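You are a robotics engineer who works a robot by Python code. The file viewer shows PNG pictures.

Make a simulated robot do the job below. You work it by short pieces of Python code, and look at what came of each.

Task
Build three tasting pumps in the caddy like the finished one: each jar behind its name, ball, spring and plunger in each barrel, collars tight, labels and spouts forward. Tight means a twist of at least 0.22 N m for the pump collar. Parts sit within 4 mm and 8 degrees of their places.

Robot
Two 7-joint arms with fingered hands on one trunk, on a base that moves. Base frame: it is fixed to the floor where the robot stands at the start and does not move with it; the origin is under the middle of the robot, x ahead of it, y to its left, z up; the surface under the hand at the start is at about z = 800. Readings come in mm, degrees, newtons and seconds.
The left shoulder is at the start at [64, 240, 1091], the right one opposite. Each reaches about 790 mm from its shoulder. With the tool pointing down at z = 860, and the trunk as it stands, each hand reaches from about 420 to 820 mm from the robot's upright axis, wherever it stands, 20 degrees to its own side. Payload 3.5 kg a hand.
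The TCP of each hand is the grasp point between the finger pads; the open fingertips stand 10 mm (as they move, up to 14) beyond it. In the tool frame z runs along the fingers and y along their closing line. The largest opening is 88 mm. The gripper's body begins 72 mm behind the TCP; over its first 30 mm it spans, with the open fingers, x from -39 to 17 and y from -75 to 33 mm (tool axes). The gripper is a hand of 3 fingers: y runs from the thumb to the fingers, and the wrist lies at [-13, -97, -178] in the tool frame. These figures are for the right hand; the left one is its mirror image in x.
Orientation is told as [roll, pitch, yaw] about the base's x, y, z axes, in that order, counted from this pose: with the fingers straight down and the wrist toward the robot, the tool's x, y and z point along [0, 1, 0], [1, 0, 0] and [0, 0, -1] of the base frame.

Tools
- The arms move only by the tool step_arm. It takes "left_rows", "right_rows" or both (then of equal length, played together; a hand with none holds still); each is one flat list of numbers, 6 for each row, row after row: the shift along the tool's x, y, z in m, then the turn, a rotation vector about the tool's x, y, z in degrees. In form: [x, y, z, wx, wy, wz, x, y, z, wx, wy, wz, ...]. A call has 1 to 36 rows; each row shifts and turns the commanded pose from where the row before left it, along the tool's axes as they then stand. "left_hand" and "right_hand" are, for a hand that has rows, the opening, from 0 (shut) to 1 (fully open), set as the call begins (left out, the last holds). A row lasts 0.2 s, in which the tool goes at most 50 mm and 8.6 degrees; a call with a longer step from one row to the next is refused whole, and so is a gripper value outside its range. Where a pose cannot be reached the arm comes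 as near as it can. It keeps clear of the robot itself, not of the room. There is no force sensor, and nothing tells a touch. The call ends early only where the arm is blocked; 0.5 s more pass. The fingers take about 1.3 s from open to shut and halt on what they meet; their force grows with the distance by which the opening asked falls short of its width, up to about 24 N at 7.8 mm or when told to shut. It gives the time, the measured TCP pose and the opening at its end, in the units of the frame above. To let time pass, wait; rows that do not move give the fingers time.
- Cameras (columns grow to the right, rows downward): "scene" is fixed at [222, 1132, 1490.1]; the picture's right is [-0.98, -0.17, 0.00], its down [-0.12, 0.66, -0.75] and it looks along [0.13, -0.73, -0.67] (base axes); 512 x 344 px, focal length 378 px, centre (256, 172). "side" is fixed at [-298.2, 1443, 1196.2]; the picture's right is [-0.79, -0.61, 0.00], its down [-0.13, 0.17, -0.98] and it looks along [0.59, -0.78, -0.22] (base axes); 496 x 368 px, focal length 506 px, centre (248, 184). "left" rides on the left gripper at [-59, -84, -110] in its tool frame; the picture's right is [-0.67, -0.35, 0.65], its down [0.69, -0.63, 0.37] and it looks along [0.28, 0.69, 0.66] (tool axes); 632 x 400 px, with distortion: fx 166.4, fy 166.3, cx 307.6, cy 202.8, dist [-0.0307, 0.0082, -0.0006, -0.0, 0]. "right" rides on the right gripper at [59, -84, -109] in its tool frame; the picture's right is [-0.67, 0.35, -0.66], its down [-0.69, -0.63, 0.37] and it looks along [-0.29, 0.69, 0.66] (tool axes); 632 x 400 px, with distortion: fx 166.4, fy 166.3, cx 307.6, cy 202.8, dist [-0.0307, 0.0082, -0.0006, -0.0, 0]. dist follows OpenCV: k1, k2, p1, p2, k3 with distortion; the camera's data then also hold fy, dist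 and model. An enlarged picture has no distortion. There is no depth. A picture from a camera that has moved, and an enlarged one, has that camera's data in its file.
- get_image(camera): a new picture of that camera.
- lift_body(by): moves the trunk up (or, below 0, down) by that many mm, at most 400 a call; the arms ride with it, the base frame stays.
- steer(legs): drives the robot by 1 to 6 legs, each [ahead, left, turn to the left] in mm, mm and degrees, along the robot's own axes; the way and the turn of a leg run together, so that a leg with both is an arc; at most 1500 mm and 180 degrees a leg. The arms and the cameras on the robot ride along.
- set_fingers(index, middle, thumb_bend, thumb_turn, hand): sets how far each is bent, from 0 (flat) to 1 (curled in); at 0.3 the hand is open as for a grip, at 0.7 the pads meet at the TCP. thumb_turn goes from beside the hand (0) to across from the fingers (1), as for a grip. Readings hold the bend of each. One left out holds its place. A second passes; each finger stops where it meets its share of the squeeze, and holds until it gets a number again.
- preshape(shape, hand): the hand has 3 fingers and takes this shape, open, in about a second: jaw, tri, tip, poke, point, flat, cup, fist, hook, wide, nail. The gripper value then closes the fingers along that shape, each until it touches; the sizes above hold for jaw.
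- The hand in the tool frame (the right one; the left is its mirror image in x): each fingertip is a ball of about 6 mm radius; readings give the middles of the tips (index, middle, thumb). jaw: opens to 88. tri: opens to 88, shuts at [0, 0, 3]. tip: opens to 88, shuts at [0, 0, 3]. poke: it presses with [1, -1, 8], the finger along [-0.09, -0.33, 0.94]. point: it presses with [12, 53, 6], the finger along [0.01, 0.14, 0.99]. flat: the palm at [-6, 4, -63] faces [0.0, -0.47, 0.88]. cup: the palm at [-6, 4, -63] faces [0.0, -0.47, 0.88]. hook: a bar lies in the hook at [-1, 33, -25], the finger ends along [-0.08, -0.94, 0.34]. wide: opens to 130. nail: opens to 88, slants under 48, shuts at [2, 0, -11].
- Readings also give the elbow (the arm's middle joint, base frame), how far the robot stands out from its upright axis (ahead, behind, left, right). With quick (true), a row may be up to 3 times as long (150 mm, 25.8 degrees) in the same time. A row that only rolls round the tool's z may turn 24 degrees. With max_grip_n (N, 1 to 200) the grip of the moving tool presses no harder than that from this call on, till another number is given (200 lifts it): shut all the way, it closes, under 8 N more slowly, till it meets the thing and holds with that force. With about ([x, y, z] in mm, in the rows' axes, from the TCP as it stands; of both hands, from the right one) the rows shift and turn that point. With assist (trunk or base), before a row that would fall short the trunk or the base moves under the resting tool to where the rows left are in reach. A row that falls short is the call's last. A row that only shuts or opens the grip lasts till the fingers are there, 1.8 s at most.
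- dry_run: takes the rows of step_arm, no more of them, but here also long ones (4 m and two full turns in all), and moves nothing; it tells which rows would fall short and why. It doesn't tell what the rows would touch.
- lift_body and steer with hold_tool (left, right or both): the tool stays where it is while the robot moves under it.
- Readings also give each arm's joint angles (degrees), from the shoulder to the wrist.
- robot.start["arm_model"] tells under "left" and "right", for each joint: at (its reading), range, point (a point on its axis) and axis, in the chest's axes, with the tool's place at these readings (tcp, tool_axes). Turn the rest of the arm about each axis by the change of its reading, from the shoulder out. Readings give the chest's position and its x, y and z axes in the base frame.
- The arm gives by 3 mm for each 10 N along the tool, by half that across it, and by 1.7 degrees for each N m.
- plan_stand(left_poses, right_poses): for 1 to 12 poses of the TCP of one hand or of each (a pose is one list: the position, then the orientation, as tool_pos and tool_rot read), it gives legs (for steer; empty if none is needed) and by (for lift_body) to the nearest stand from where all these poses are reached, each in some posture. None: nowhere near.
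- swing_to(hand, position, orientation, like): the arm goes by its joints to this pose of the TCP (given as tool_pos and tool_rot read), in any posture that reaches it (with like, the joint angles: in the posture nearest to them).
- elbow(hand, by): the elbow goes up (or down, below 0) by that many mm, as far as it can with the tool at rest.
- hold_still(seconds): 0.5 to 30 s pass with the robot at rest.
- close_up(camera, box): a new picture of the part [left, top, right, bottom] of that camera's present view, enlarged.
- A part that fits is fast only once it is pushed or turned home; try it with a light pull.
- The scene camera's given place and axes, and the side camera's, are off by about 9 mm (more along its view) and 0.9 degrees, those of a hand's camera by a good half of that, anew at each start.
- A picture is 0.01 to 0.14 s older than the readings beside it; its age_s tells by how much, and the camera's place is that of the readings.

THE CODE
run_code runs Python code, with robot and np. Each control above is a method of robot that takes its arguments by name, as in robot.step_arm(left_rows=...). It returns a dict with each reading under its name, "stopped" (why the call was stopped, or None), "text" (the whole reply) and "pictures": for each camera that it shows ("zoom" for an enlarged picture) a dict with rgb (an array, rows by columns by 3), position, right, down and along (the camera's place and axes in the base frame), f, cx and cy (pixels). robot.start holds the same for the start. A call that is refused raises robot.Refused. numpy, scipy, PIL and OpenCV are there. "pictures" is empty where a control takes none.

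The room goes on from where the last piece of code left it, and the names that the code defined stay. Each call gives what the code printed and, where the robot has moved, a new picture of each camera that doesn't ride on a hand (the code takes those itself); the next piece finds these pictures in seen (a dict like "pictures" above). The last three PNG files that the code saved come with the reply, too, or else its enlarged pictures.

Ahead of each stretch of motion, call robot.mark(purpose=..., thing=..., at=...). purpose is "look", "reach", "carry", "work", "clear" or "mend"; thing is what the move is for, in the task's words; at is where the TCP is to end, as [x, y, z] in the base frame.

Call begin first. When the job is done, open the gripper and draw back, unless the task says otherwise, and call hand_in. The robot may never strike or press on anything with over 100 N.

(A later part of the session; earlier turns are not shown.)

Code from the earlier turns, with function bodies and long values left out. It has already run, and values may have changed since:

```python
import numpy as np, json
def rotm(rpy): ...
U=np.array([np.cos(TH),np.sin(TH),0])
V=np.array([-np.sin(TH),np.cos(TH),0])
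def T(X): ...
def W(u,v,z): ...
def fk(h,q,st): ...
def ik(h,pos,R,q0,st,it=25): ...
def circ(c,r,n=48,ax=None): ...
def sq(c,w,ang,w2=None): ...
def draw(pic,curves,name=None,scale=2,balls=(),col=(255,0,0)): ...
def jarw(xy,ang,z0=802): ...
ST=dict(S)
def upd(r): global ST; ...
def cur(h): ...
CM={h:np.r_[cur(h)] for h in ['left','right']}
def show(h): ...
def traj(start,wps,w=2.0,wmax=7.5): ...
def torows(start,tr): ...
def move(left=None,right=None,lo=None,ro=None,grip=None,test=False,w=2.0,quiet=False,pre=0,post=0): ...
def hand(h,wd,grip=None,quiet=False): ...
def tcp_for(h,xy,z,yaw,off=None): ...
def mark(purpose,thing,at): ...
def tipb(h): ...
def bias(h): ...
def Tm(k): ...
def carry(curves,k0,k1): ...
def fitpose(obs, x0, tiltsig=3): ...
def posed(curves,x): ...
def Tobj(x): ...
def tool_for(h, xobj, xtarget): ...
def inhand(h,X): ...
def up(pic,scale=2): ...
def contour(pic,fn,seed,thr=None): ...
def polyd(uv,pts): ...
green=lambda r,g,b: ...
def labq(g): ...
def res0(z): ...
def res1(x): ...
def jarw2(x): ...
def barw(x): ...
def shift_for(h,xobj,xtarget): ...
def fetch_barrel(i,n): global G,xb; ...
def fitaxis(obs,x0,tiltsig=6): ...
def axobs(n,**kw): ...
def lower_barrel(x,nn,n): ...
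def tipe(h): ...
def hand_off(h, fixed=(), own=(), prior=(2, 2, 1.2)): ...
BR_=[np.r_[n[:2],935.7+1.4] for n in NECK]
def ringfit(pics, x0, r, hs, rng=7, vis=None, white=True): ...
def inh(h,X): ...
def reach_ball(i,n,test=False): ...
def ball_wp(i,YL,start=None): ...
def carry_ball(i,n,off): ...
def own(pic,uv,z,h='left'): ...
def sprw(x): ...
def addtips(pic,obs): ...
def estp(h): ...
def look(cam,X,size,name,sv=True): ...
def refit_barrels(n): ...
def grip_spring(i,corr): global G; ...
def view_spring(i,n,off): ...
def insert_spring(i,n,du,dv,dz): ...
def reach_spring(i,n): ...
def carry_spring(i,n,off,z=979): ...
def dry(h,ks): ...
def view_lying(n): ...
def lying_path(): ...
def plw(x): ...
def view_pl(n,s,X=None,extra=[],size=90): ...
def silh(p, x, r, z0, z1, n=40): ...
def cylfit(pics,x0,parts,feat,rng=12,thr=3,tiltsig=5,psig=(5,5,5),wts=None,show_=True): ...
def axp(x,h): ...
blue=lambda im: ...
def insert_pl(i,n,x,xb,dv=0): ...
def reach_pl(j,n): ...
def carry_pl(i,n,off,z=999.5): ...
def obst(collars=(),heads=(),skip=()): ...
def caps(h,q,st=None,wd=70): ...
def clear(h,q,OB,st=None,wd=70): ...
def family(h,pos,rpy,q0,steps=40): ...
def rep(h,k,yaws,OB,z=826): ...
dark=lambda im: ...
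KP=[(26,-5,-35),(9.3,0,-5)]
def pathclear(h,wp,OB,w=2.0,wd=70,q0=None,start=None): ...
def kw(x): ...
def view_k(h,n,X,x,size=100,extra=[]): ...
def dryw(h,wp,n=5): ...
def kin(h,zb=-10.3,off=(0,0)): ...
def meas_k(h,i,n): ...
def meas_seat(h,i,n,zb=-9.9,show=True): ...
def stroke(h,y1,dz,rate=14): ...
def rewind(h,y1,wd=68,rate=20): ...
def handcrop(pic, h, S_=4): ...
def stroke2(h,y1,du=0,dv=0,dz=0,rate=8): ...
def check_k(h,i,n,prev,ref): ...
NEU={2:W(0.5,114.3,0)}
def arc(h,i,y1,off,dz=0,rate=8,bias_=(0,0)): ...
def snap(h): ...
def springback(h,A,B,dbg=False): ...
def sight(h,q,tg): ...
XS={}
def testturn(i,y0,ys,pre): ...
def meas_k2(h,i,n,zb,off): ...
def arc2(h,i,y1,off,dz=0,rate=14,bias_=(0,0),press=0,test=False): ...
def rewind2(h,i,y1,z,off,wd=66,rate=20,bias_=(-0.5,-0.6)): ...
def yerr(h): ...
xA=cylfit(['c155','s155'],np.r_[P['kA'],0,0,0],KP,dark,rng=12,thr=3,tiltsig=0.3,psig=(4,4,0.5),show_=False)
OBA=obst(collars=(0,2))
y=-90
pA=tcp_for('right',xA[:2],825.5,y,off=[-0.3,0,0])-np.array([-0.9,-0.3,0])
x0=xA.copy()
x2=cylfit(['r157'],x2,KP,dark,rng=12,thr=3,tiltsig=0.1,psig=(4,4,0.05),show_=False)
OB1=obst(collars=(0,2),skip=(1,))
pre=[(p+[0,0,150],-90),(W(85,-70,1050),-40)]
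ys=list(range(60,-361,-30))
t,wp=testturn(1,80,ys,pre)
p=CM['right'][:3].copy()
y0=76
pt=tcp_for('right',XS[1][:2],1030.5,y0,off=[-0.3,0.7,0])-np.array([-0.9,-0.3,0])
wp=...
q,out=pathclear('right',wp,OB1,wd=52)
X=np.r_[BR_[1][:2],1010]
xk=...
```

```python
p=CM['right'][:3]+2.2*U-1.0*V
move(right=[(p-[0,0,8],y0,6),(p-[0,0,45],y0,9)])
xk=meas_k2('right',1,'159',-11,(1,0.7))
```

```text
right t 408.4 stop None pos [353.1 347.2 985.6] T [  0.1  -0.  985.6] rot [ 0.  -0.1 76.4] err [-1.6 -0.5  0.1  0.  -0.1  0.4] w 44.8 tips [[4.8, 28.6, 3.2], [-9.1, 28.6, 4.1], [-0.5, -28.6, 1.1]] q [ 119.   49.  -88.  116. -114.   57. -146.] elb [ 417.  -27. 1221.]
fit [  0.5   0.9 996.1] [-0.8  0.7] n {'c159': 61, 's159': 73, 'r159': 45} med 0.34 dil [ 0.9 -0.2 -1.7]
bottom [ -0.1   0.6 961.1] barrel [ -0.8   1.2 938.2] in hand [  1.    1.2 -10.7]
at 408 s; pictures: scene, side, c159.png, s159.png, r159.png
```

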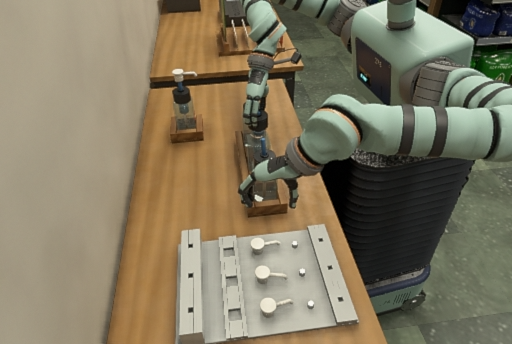

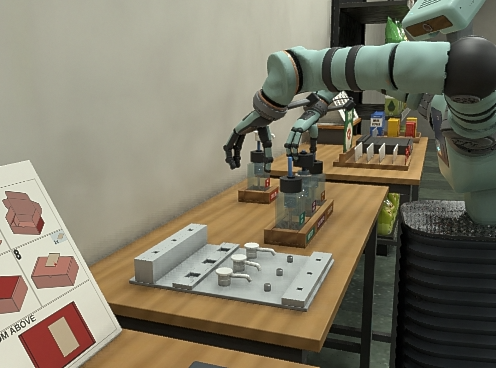

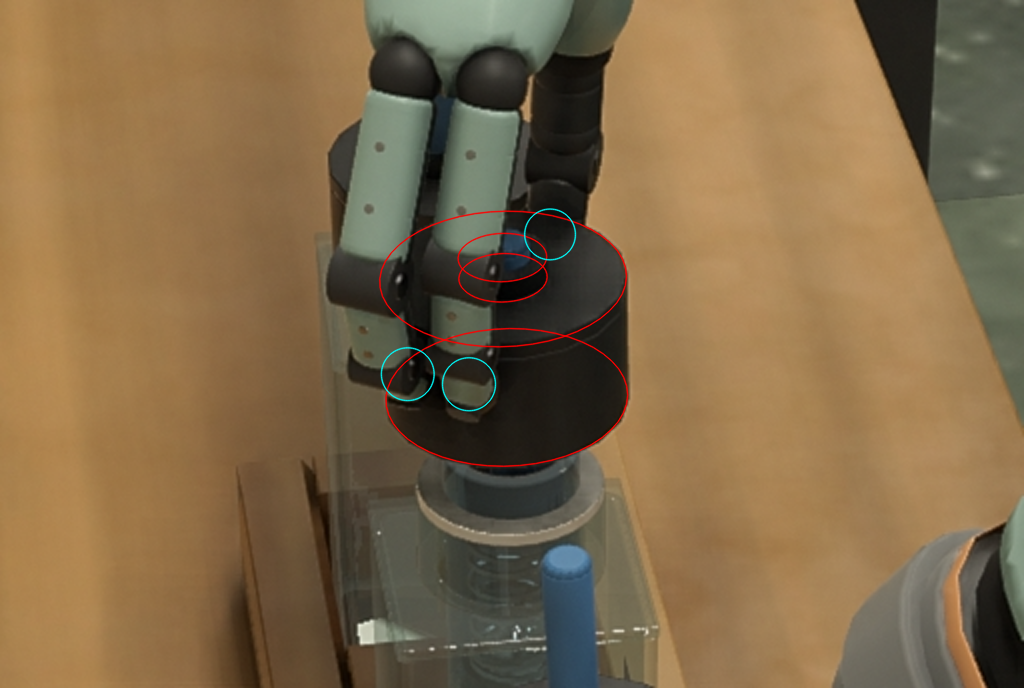

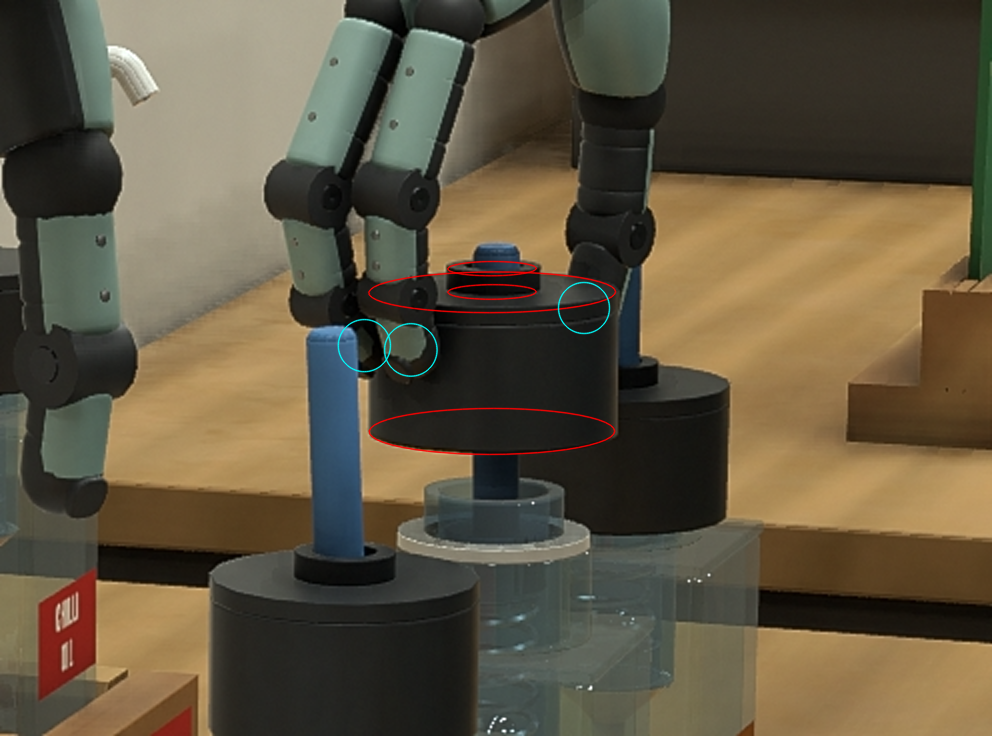

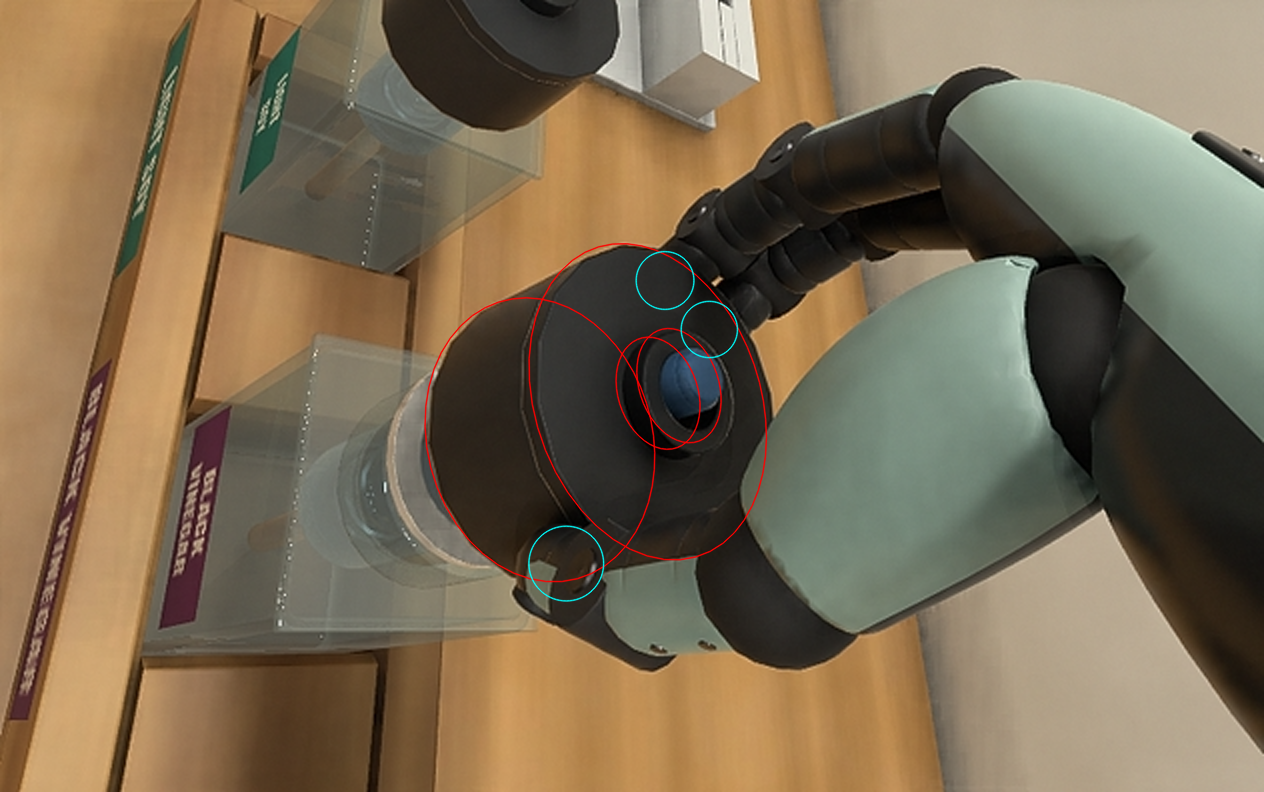

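```python
p=CM['right'][:3]-0.6*U+0.5*V
move(right=[(p-[0,0,20],y0,9),(p-[0,0,33],y0,5)])
xk=meas_k2('right',1,'160',-11,(0.5,0.8)); print(T(CM['right'][:3]))
```

```text
right t 410.2 stop None pos [351.9 348.2 951.7] T [ -0.8   1.3 951.7] rot [ 0.  -0.3 76.4] err [-2.1  0.2 -0.8  0.  -0.3  0.4] w 44.8 tips [[4.2, 28.4, 3.0], [-9.1, 28.6, 4.1], [-1.3, -27.6, 2.5]] q [ 116.   48.  -90.  117. -121.   55. -141.] elb [ 429.  -16. 1202.]
fit [ -0.9   1.8 964.7] [-1.4 -0.2] n {'c160': 63, 's160': 47, 'r160': 49} med 0.33 dil [ 1.4 -0.7 -2.2]
bottom [ -1.    0.9 929.7] barrel [ -0.8   1.2 938.2] in hand [  1.3   0.8 -12.6]
[  1.2   0.4 952.5]
at 410 s; pictures: scene, side, c160.png, s160.png, r160.png
```

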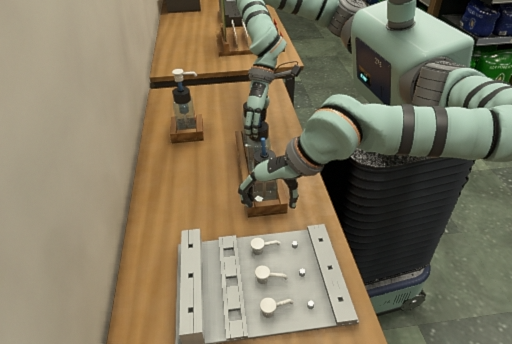

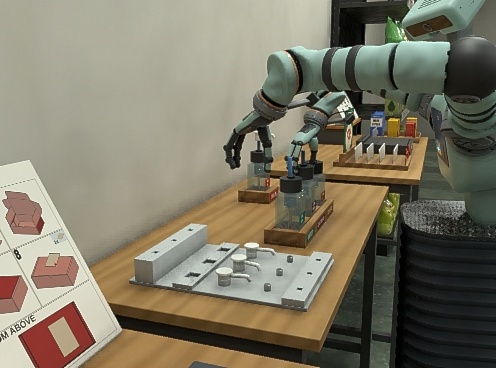

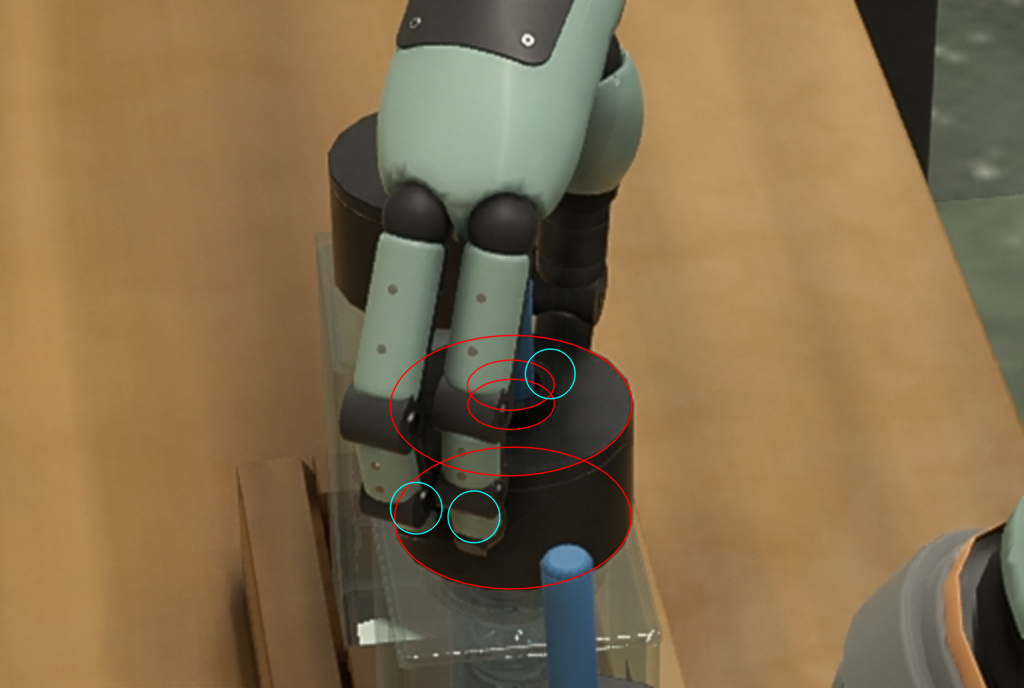

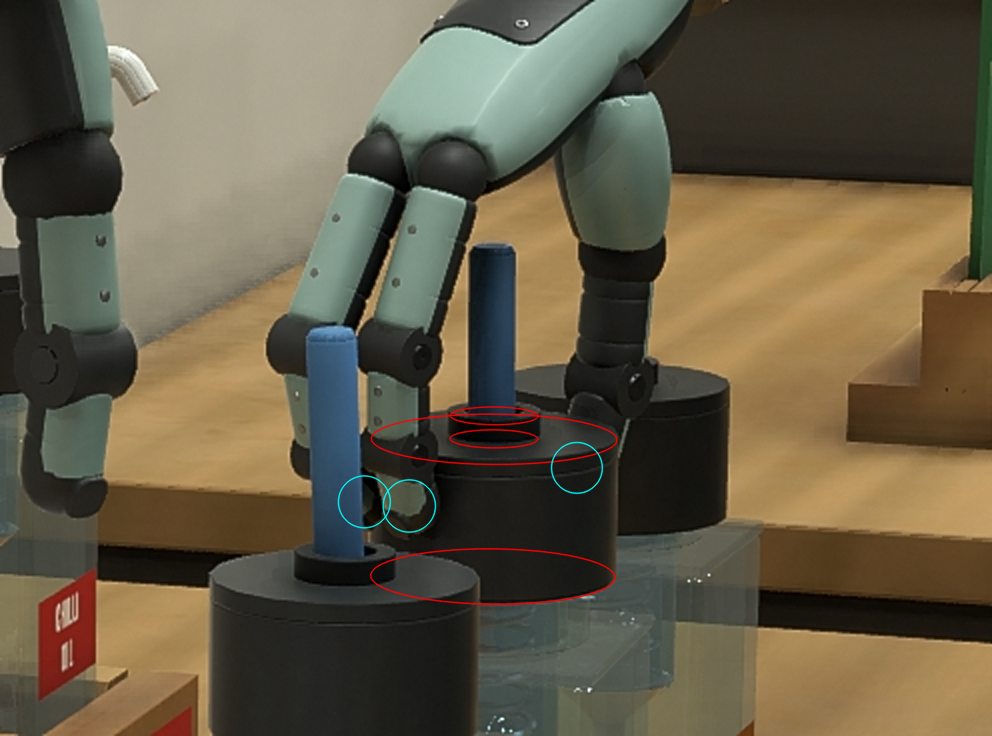

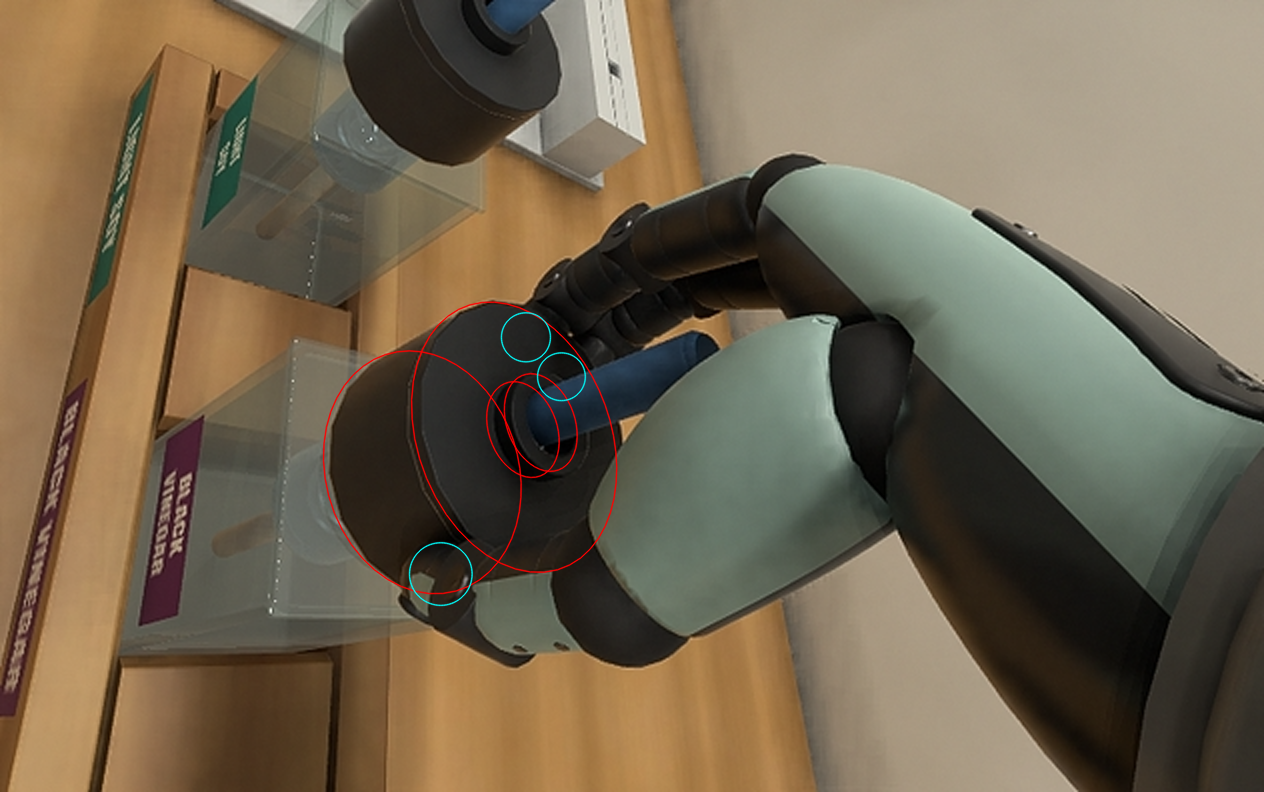

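```python
NEU[1]=W(-0.8,1.2,0)
mark('work','pump collar on the black vinegar jar',np.r_[NEU[1][:2],948])
arc2('right',1,-246,(0.5,0.6),dz=3.5,bias_=(-1.5,-0.45),press=1.0)
xk=meas_k2('right',1,'161',-12.5,(0.5,0.6))
```

```text
right t 415.7 stop None pos [351.4 348.7 949.6] T [ -1.1   1.9 949.6] rot [ -0.3   0.  114.5] err [-2.7  0.5  1.6 -0.3  0.   0.5] w 44.8 tips [[4.9, 29.8, 4.1], [-9.1, 28.6, 4.1], [-0.1, -29.2, 2.1]] q [  74.   27.  -37.  103. -134.  104.  135.] elb [417.  12. 985.]
fit [ -1.8   1.3 961.6] [-1.3 -0.6] n {'c161': 85, 's161': 54, 'r161': 50} med 0.47 dil [ 1.1 -0.1 -0.3]
bottom [ -1.7   0.4 926.6] barrel [ -0.8   1.2 938.2] in hand [  1.6   1.  -13. ]
at 416 s; pictures: scene, side, c161.png, s161.png, r161.png
```

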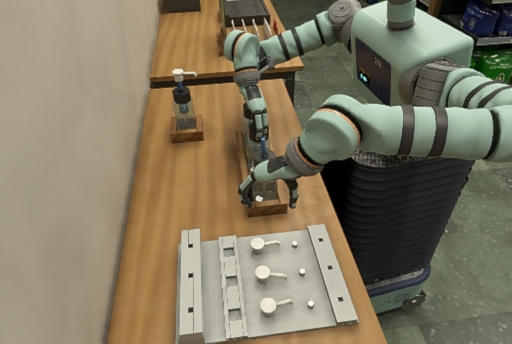

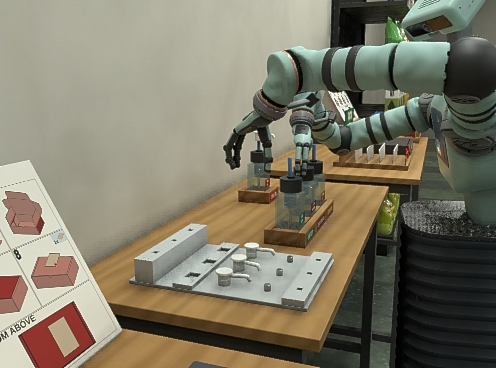

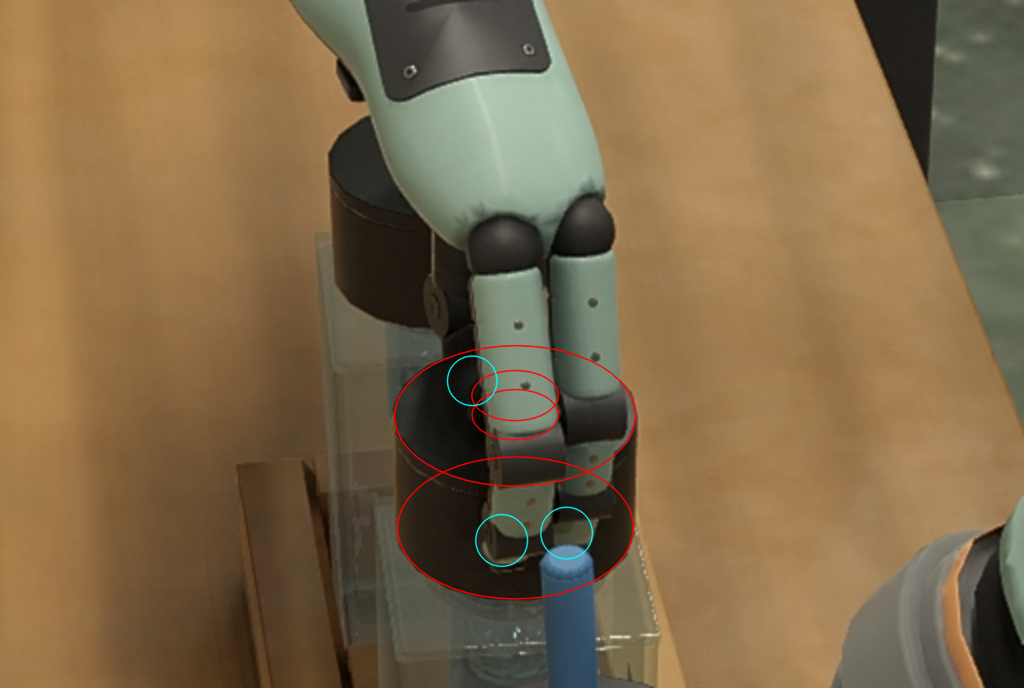

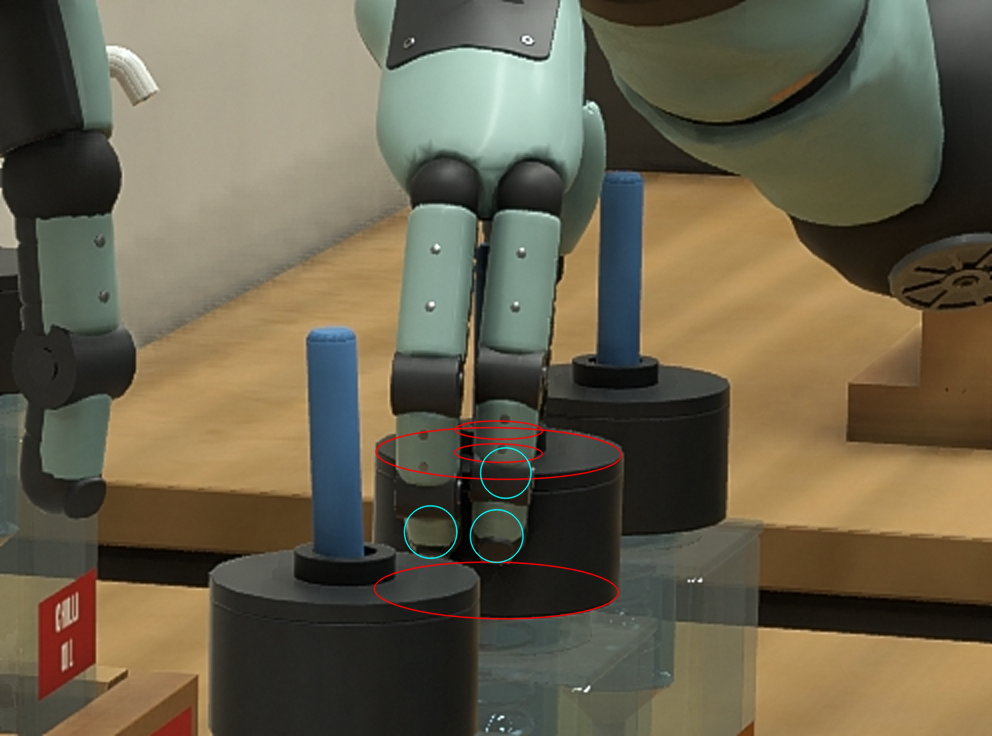

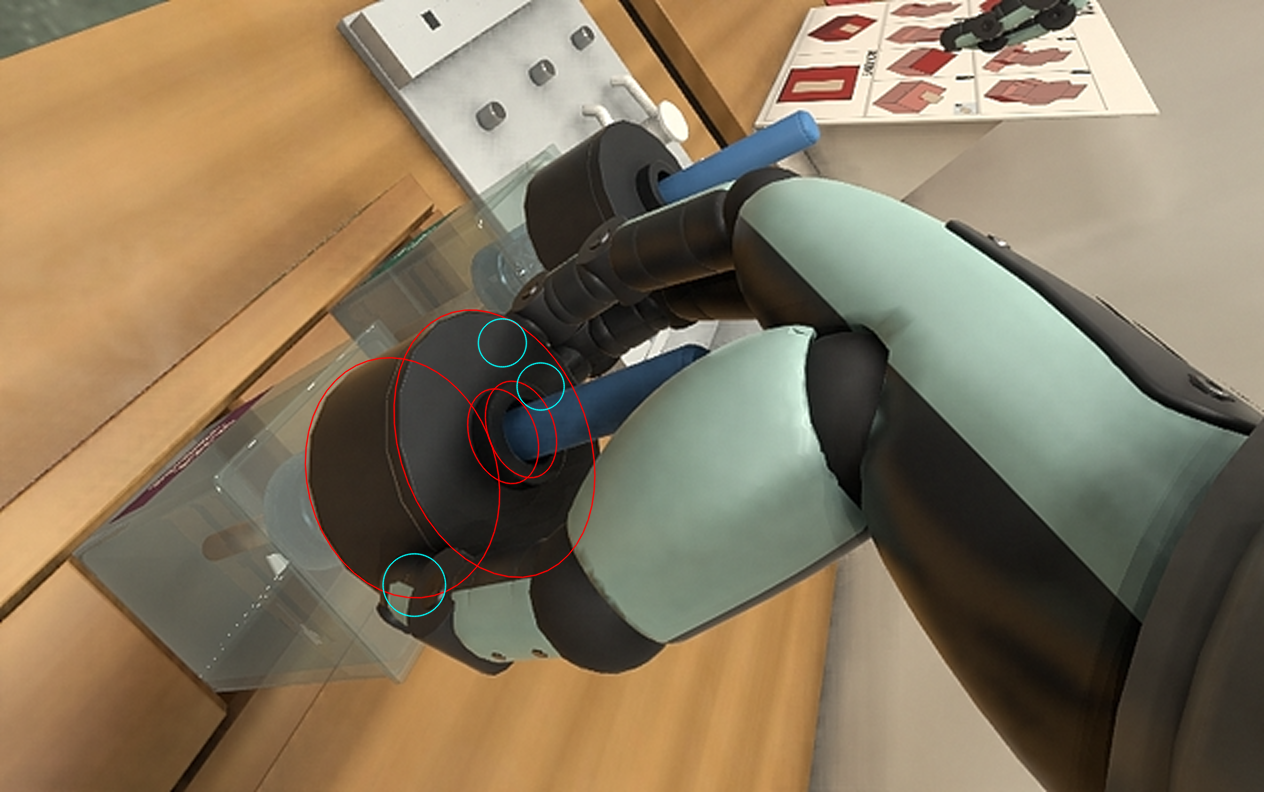

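```python
print(clear('right',np.array(ST['right_joint angles']),OB1,wd=52)[:8])
pc1=W(0.4,1.3,948)
move(right=[(pc1,76,40,20)],w=1.5,pre=2,ro=64)
xk=meas_k2('right',1,'162',-13,(0,0))
q,out=pathclear('right',[(pc1-[0,0,4],-246,40,14)],obst(collars=(0,2),skip=(1,)),wd=52); print(q.round(),clear('right',q,OB1,wd=52)[:8])
```

```text
[(21, 'fing', 'jar1'), (24, 'thumb', 'jar1'), (34, 'fing', 'collar2'), (53, 'wrist', 'stem0'), (56, 'flange', 'stem0'), (56, 'fore2', 'stem0'), (61, 'cam', 'stem0'), (63, 'palm', 'stem0')]
right t 420.9 stop None pos [349.9 348.2 948.5] T [ -2.7   1.9 948.5] rot [-0.2 -0.1 76.6] err [-3.1 -0.4  0.5 -0.2 -0.1  0.6] w 64.7 tips [[5.4, 38.0, 3.6], [-9.0, 38.6, 3.1], [-0.7, -39.5, 1.8]] q [ 118.   47.  -93.  116. -120.   52. -140.] elb [ 424.  -10. 1212.]
fit [  0.8  -1.2 960.7] [0.6 0.8] n {'c162': 46, 's162': 43, 'r162': 68} med 0.36 dil [ 2.6  1.6 -1.1]
bottom [  0.4  -0.7 925.7] barrel [ -0.8   1.2 938.2] in hand [ -2.9  -1.  -13.2]
25 rows; least ((14, 'fing', 'jar1'), 1081, np.float64(0.0)) row 23 ; end ((14, 'fing', 'jar1'), 1080, np.float64(0.0))
[  90.   41.  -62.  102. -106.   73.  148.] [(14, 'fing', 'jar1'), (17, 'thumb', 'jar1'), (28, 'fing', 'collar2'), (50, 'wrist', 'stem0'), (54, 'cam', 'stem0'), (54, 'flange', 'stem0'), (61, 'brk', 'stem0'), (62, 'palm', 'stem0')]
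at 421 s; pictures: scene, side, c162.png, s162.png, r162.png
```

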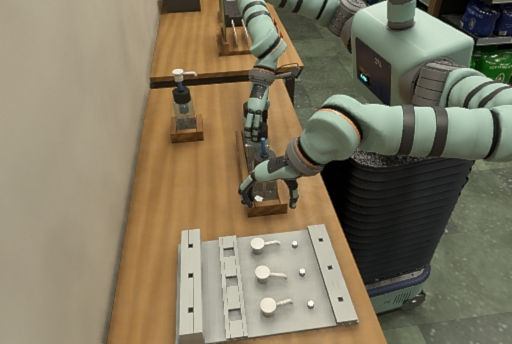

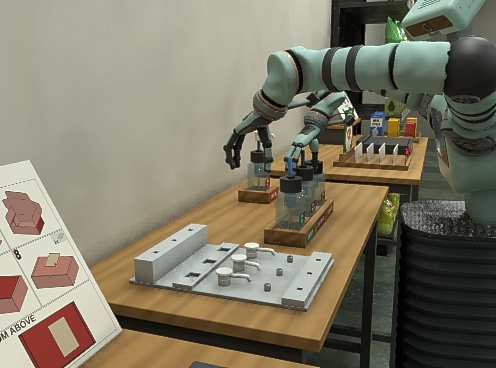

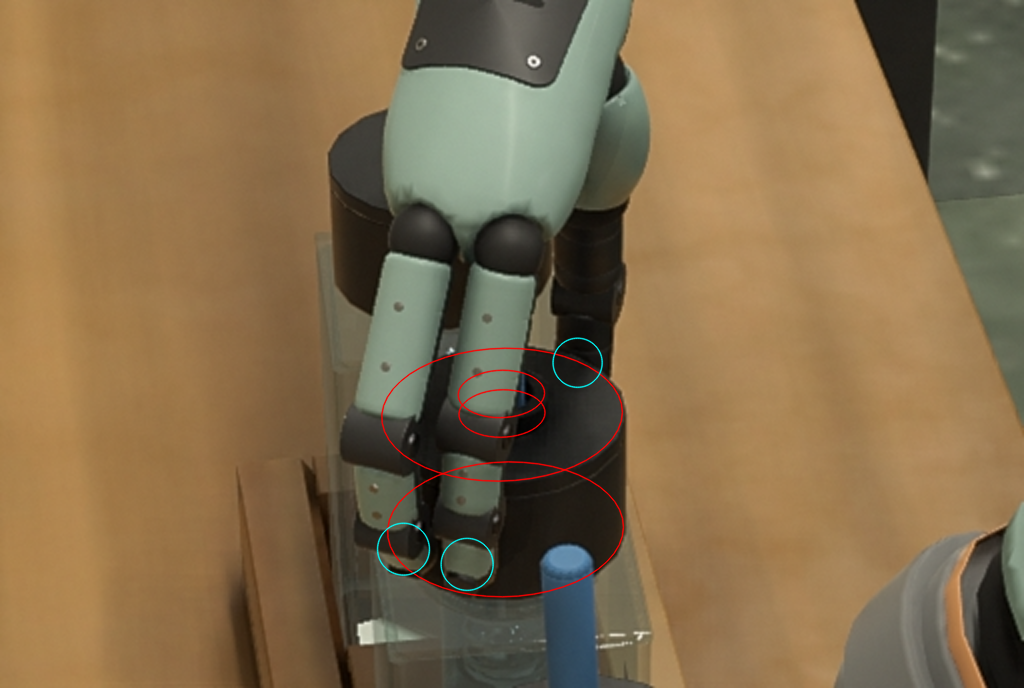

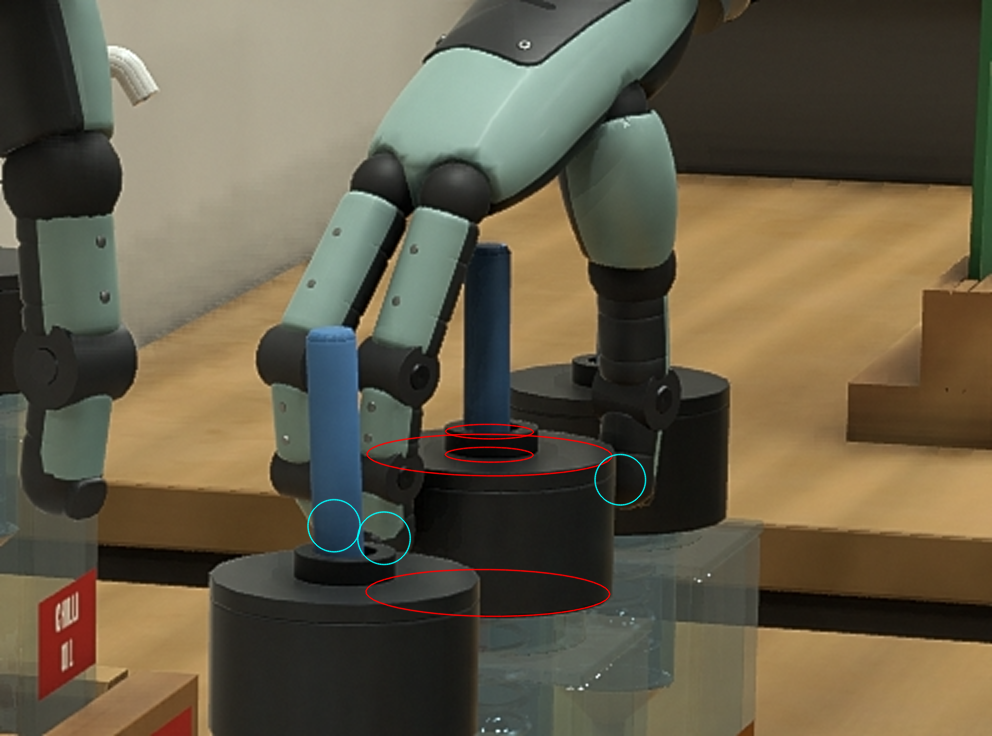

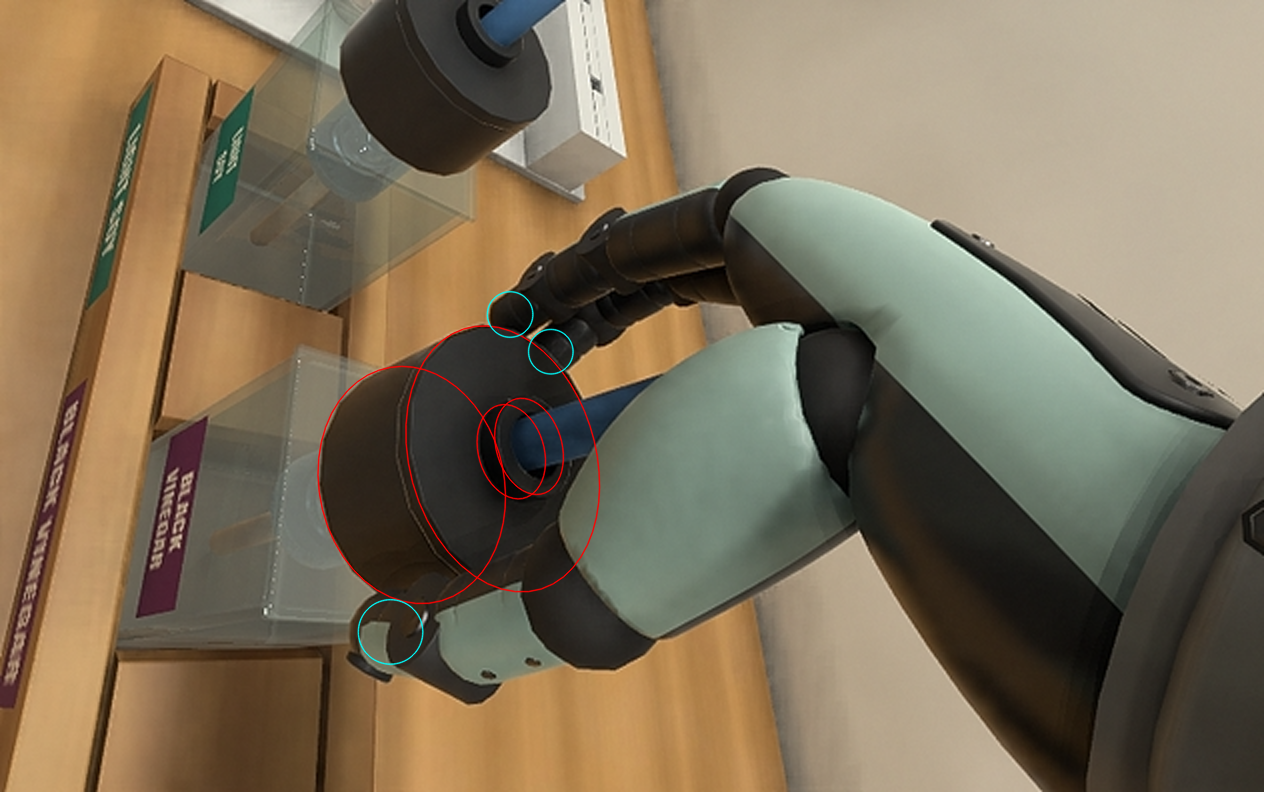

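```python
pc1=W(1.7,0.1,948)
move(right=[(pc1,76,3)],w=1,ro=56,quiet=True)
hand('right',43.0,grip=16)
stroke('right',-246,4.0)
xk=meas_k2('right',1,'163',-13.5,(-1,0))
print(clear('right',np.array(ST['right_joint angles']),OB1,wd=52)[:6])
```

```text
right t 422.9 stop None pos [352.9 346.4 948.4] T [ -0.3  -0.7 948.4] rot [-0.1 -0.1 76.4] err [-1.7 -1.4  0.4 -0.1 -0.1  0.4] w 43.9 tips [[4.5, 28.1, 3.3], [-9.3, 28.6, 3.3], [0.7, -28.2, 1.8]] q [ 118.   48.  -93.  116. -120.   52. -140.] elb [ 420.  -15. 1212.]
right t 428.4 stop None pos [354.  346.9 944.5] T [  0.9  -0.6 944.5] rot [  0.   -0.1 114.3] err [-0.6 -0.9  0.5  0.  -0.1  0.3] w 44.9 tips [[4.5, 28.1, 3.3], [-9.3, 28.6, 3.3], [-0.1, -29.3, 1.7]] q [  74.   28.  -38.  103. -133.  102.  135.] elb [417.   7. 987.]
fit [  0.3  -0.3 957.3] [-0.8  0.3] n {'c163': 87, 's163': 47, 'r163': 32} med 0.48 dil [ 1. -0. -1.]
bottom [ -0.   -0.7 922.3] barrel [ -0.8   1.2 938.2] in hand [  0.9   0.4 -13.1]
[(16, 'fing', 'jar1'), (18, 'thumb', 'jar1'), (31, 'fing', 'collar2'), (49, 'wrist', 'stem0'), (52, 'flange', 'stem0'), (53, 'fore2', 'stem0')]
at 428 s; pictures: scene, side, c163.png, s163.png, r163.png
```

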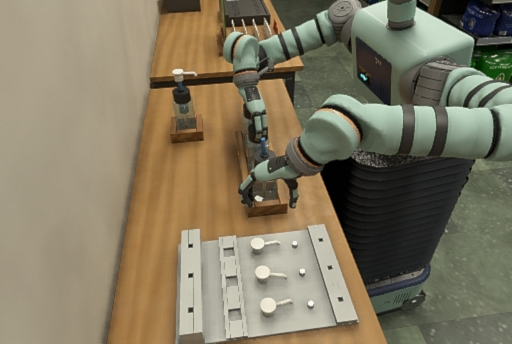

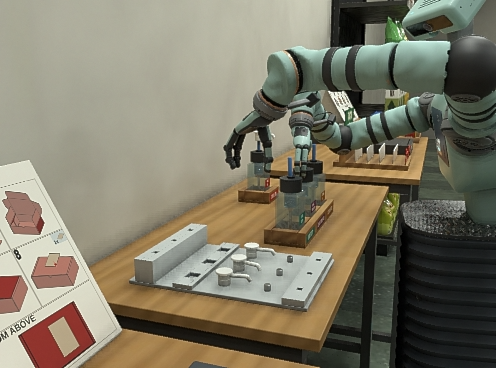

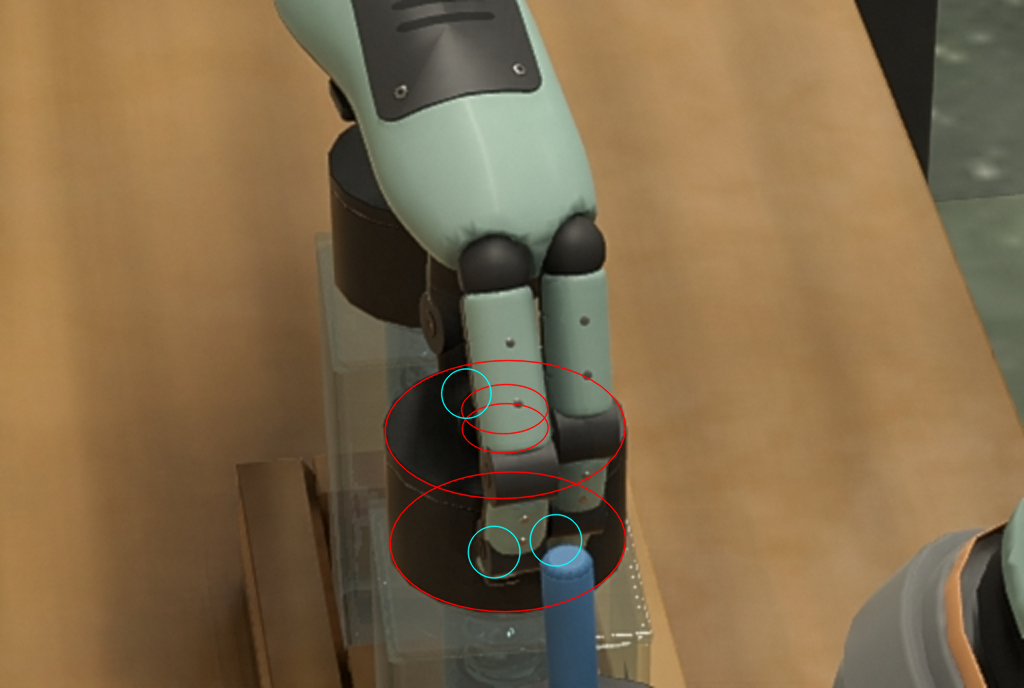

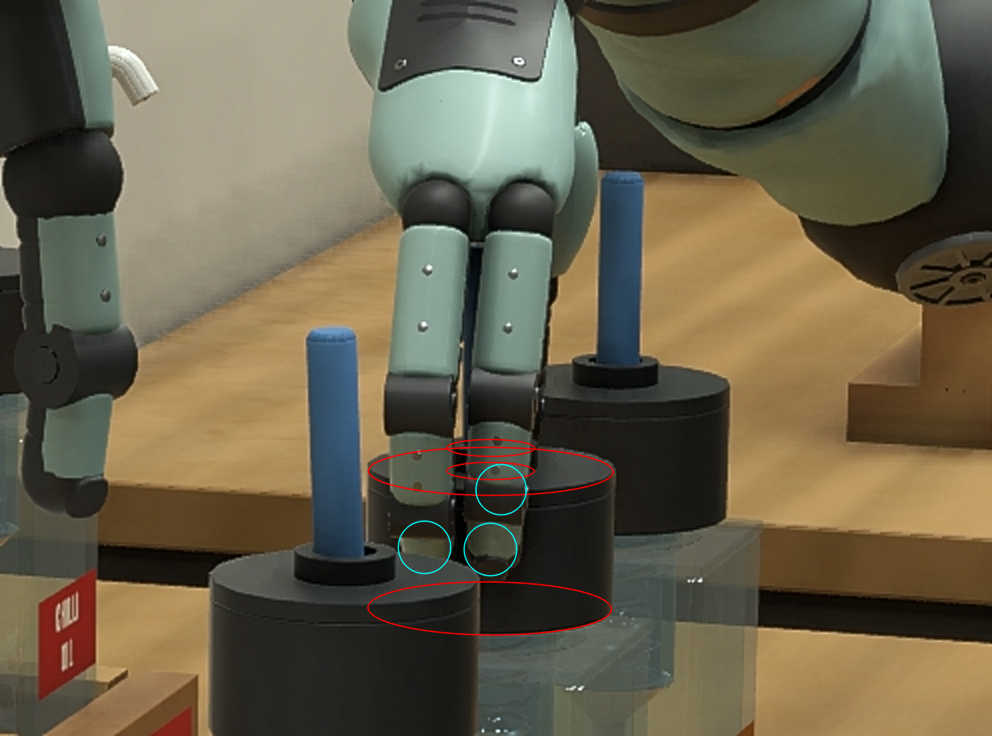

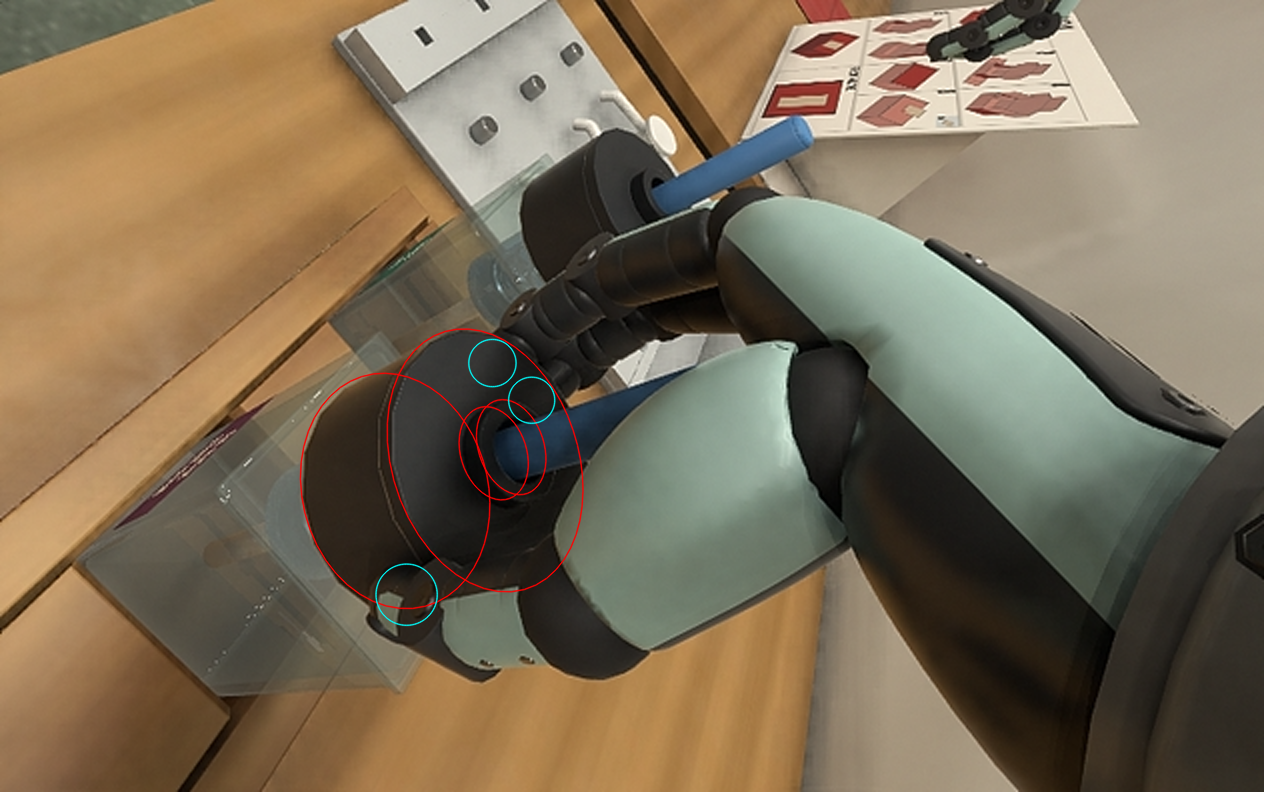

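```python
pc1=W(1.2,0.2,944.3)
move(right=[(pc1,-55,40,20)],w=1.5,pre=2,ro=64)
xk=meas_k2('right',1,'164',-14,(0,0))
```

```text
right t 432.7 stop None pos [352.7 346.8 943.2] T [ -0.4  -0.3 943.2] rot [  0.1   0.2 -54.3] err [-1.4 -0.9 -1.1  0.1  0.2  0.7] w 61.7 tips [[4.9, 36.9, 3.2], [-8.9, 38.1, 3.0], [0.1, -39.3, 2.2]] q [ 129.   14. -100.   80. -116.  128.  -64.] elb [ 338.  147. 1221.]
fit [  0.1  -0.  957.4] [-0.5  0.1] n {'c164': 65, 's164': 61, 'r164': 55} med 0.32 dil [1.  0.1 0.5]
bottom [ -0.   -0.3 922.4] barrel [ -0.8   1.2 938.2] in hand [  0.3   0.  -13.9]
at 433 s; pictures: scene, side, c164.png, s164.png, r164.png
```

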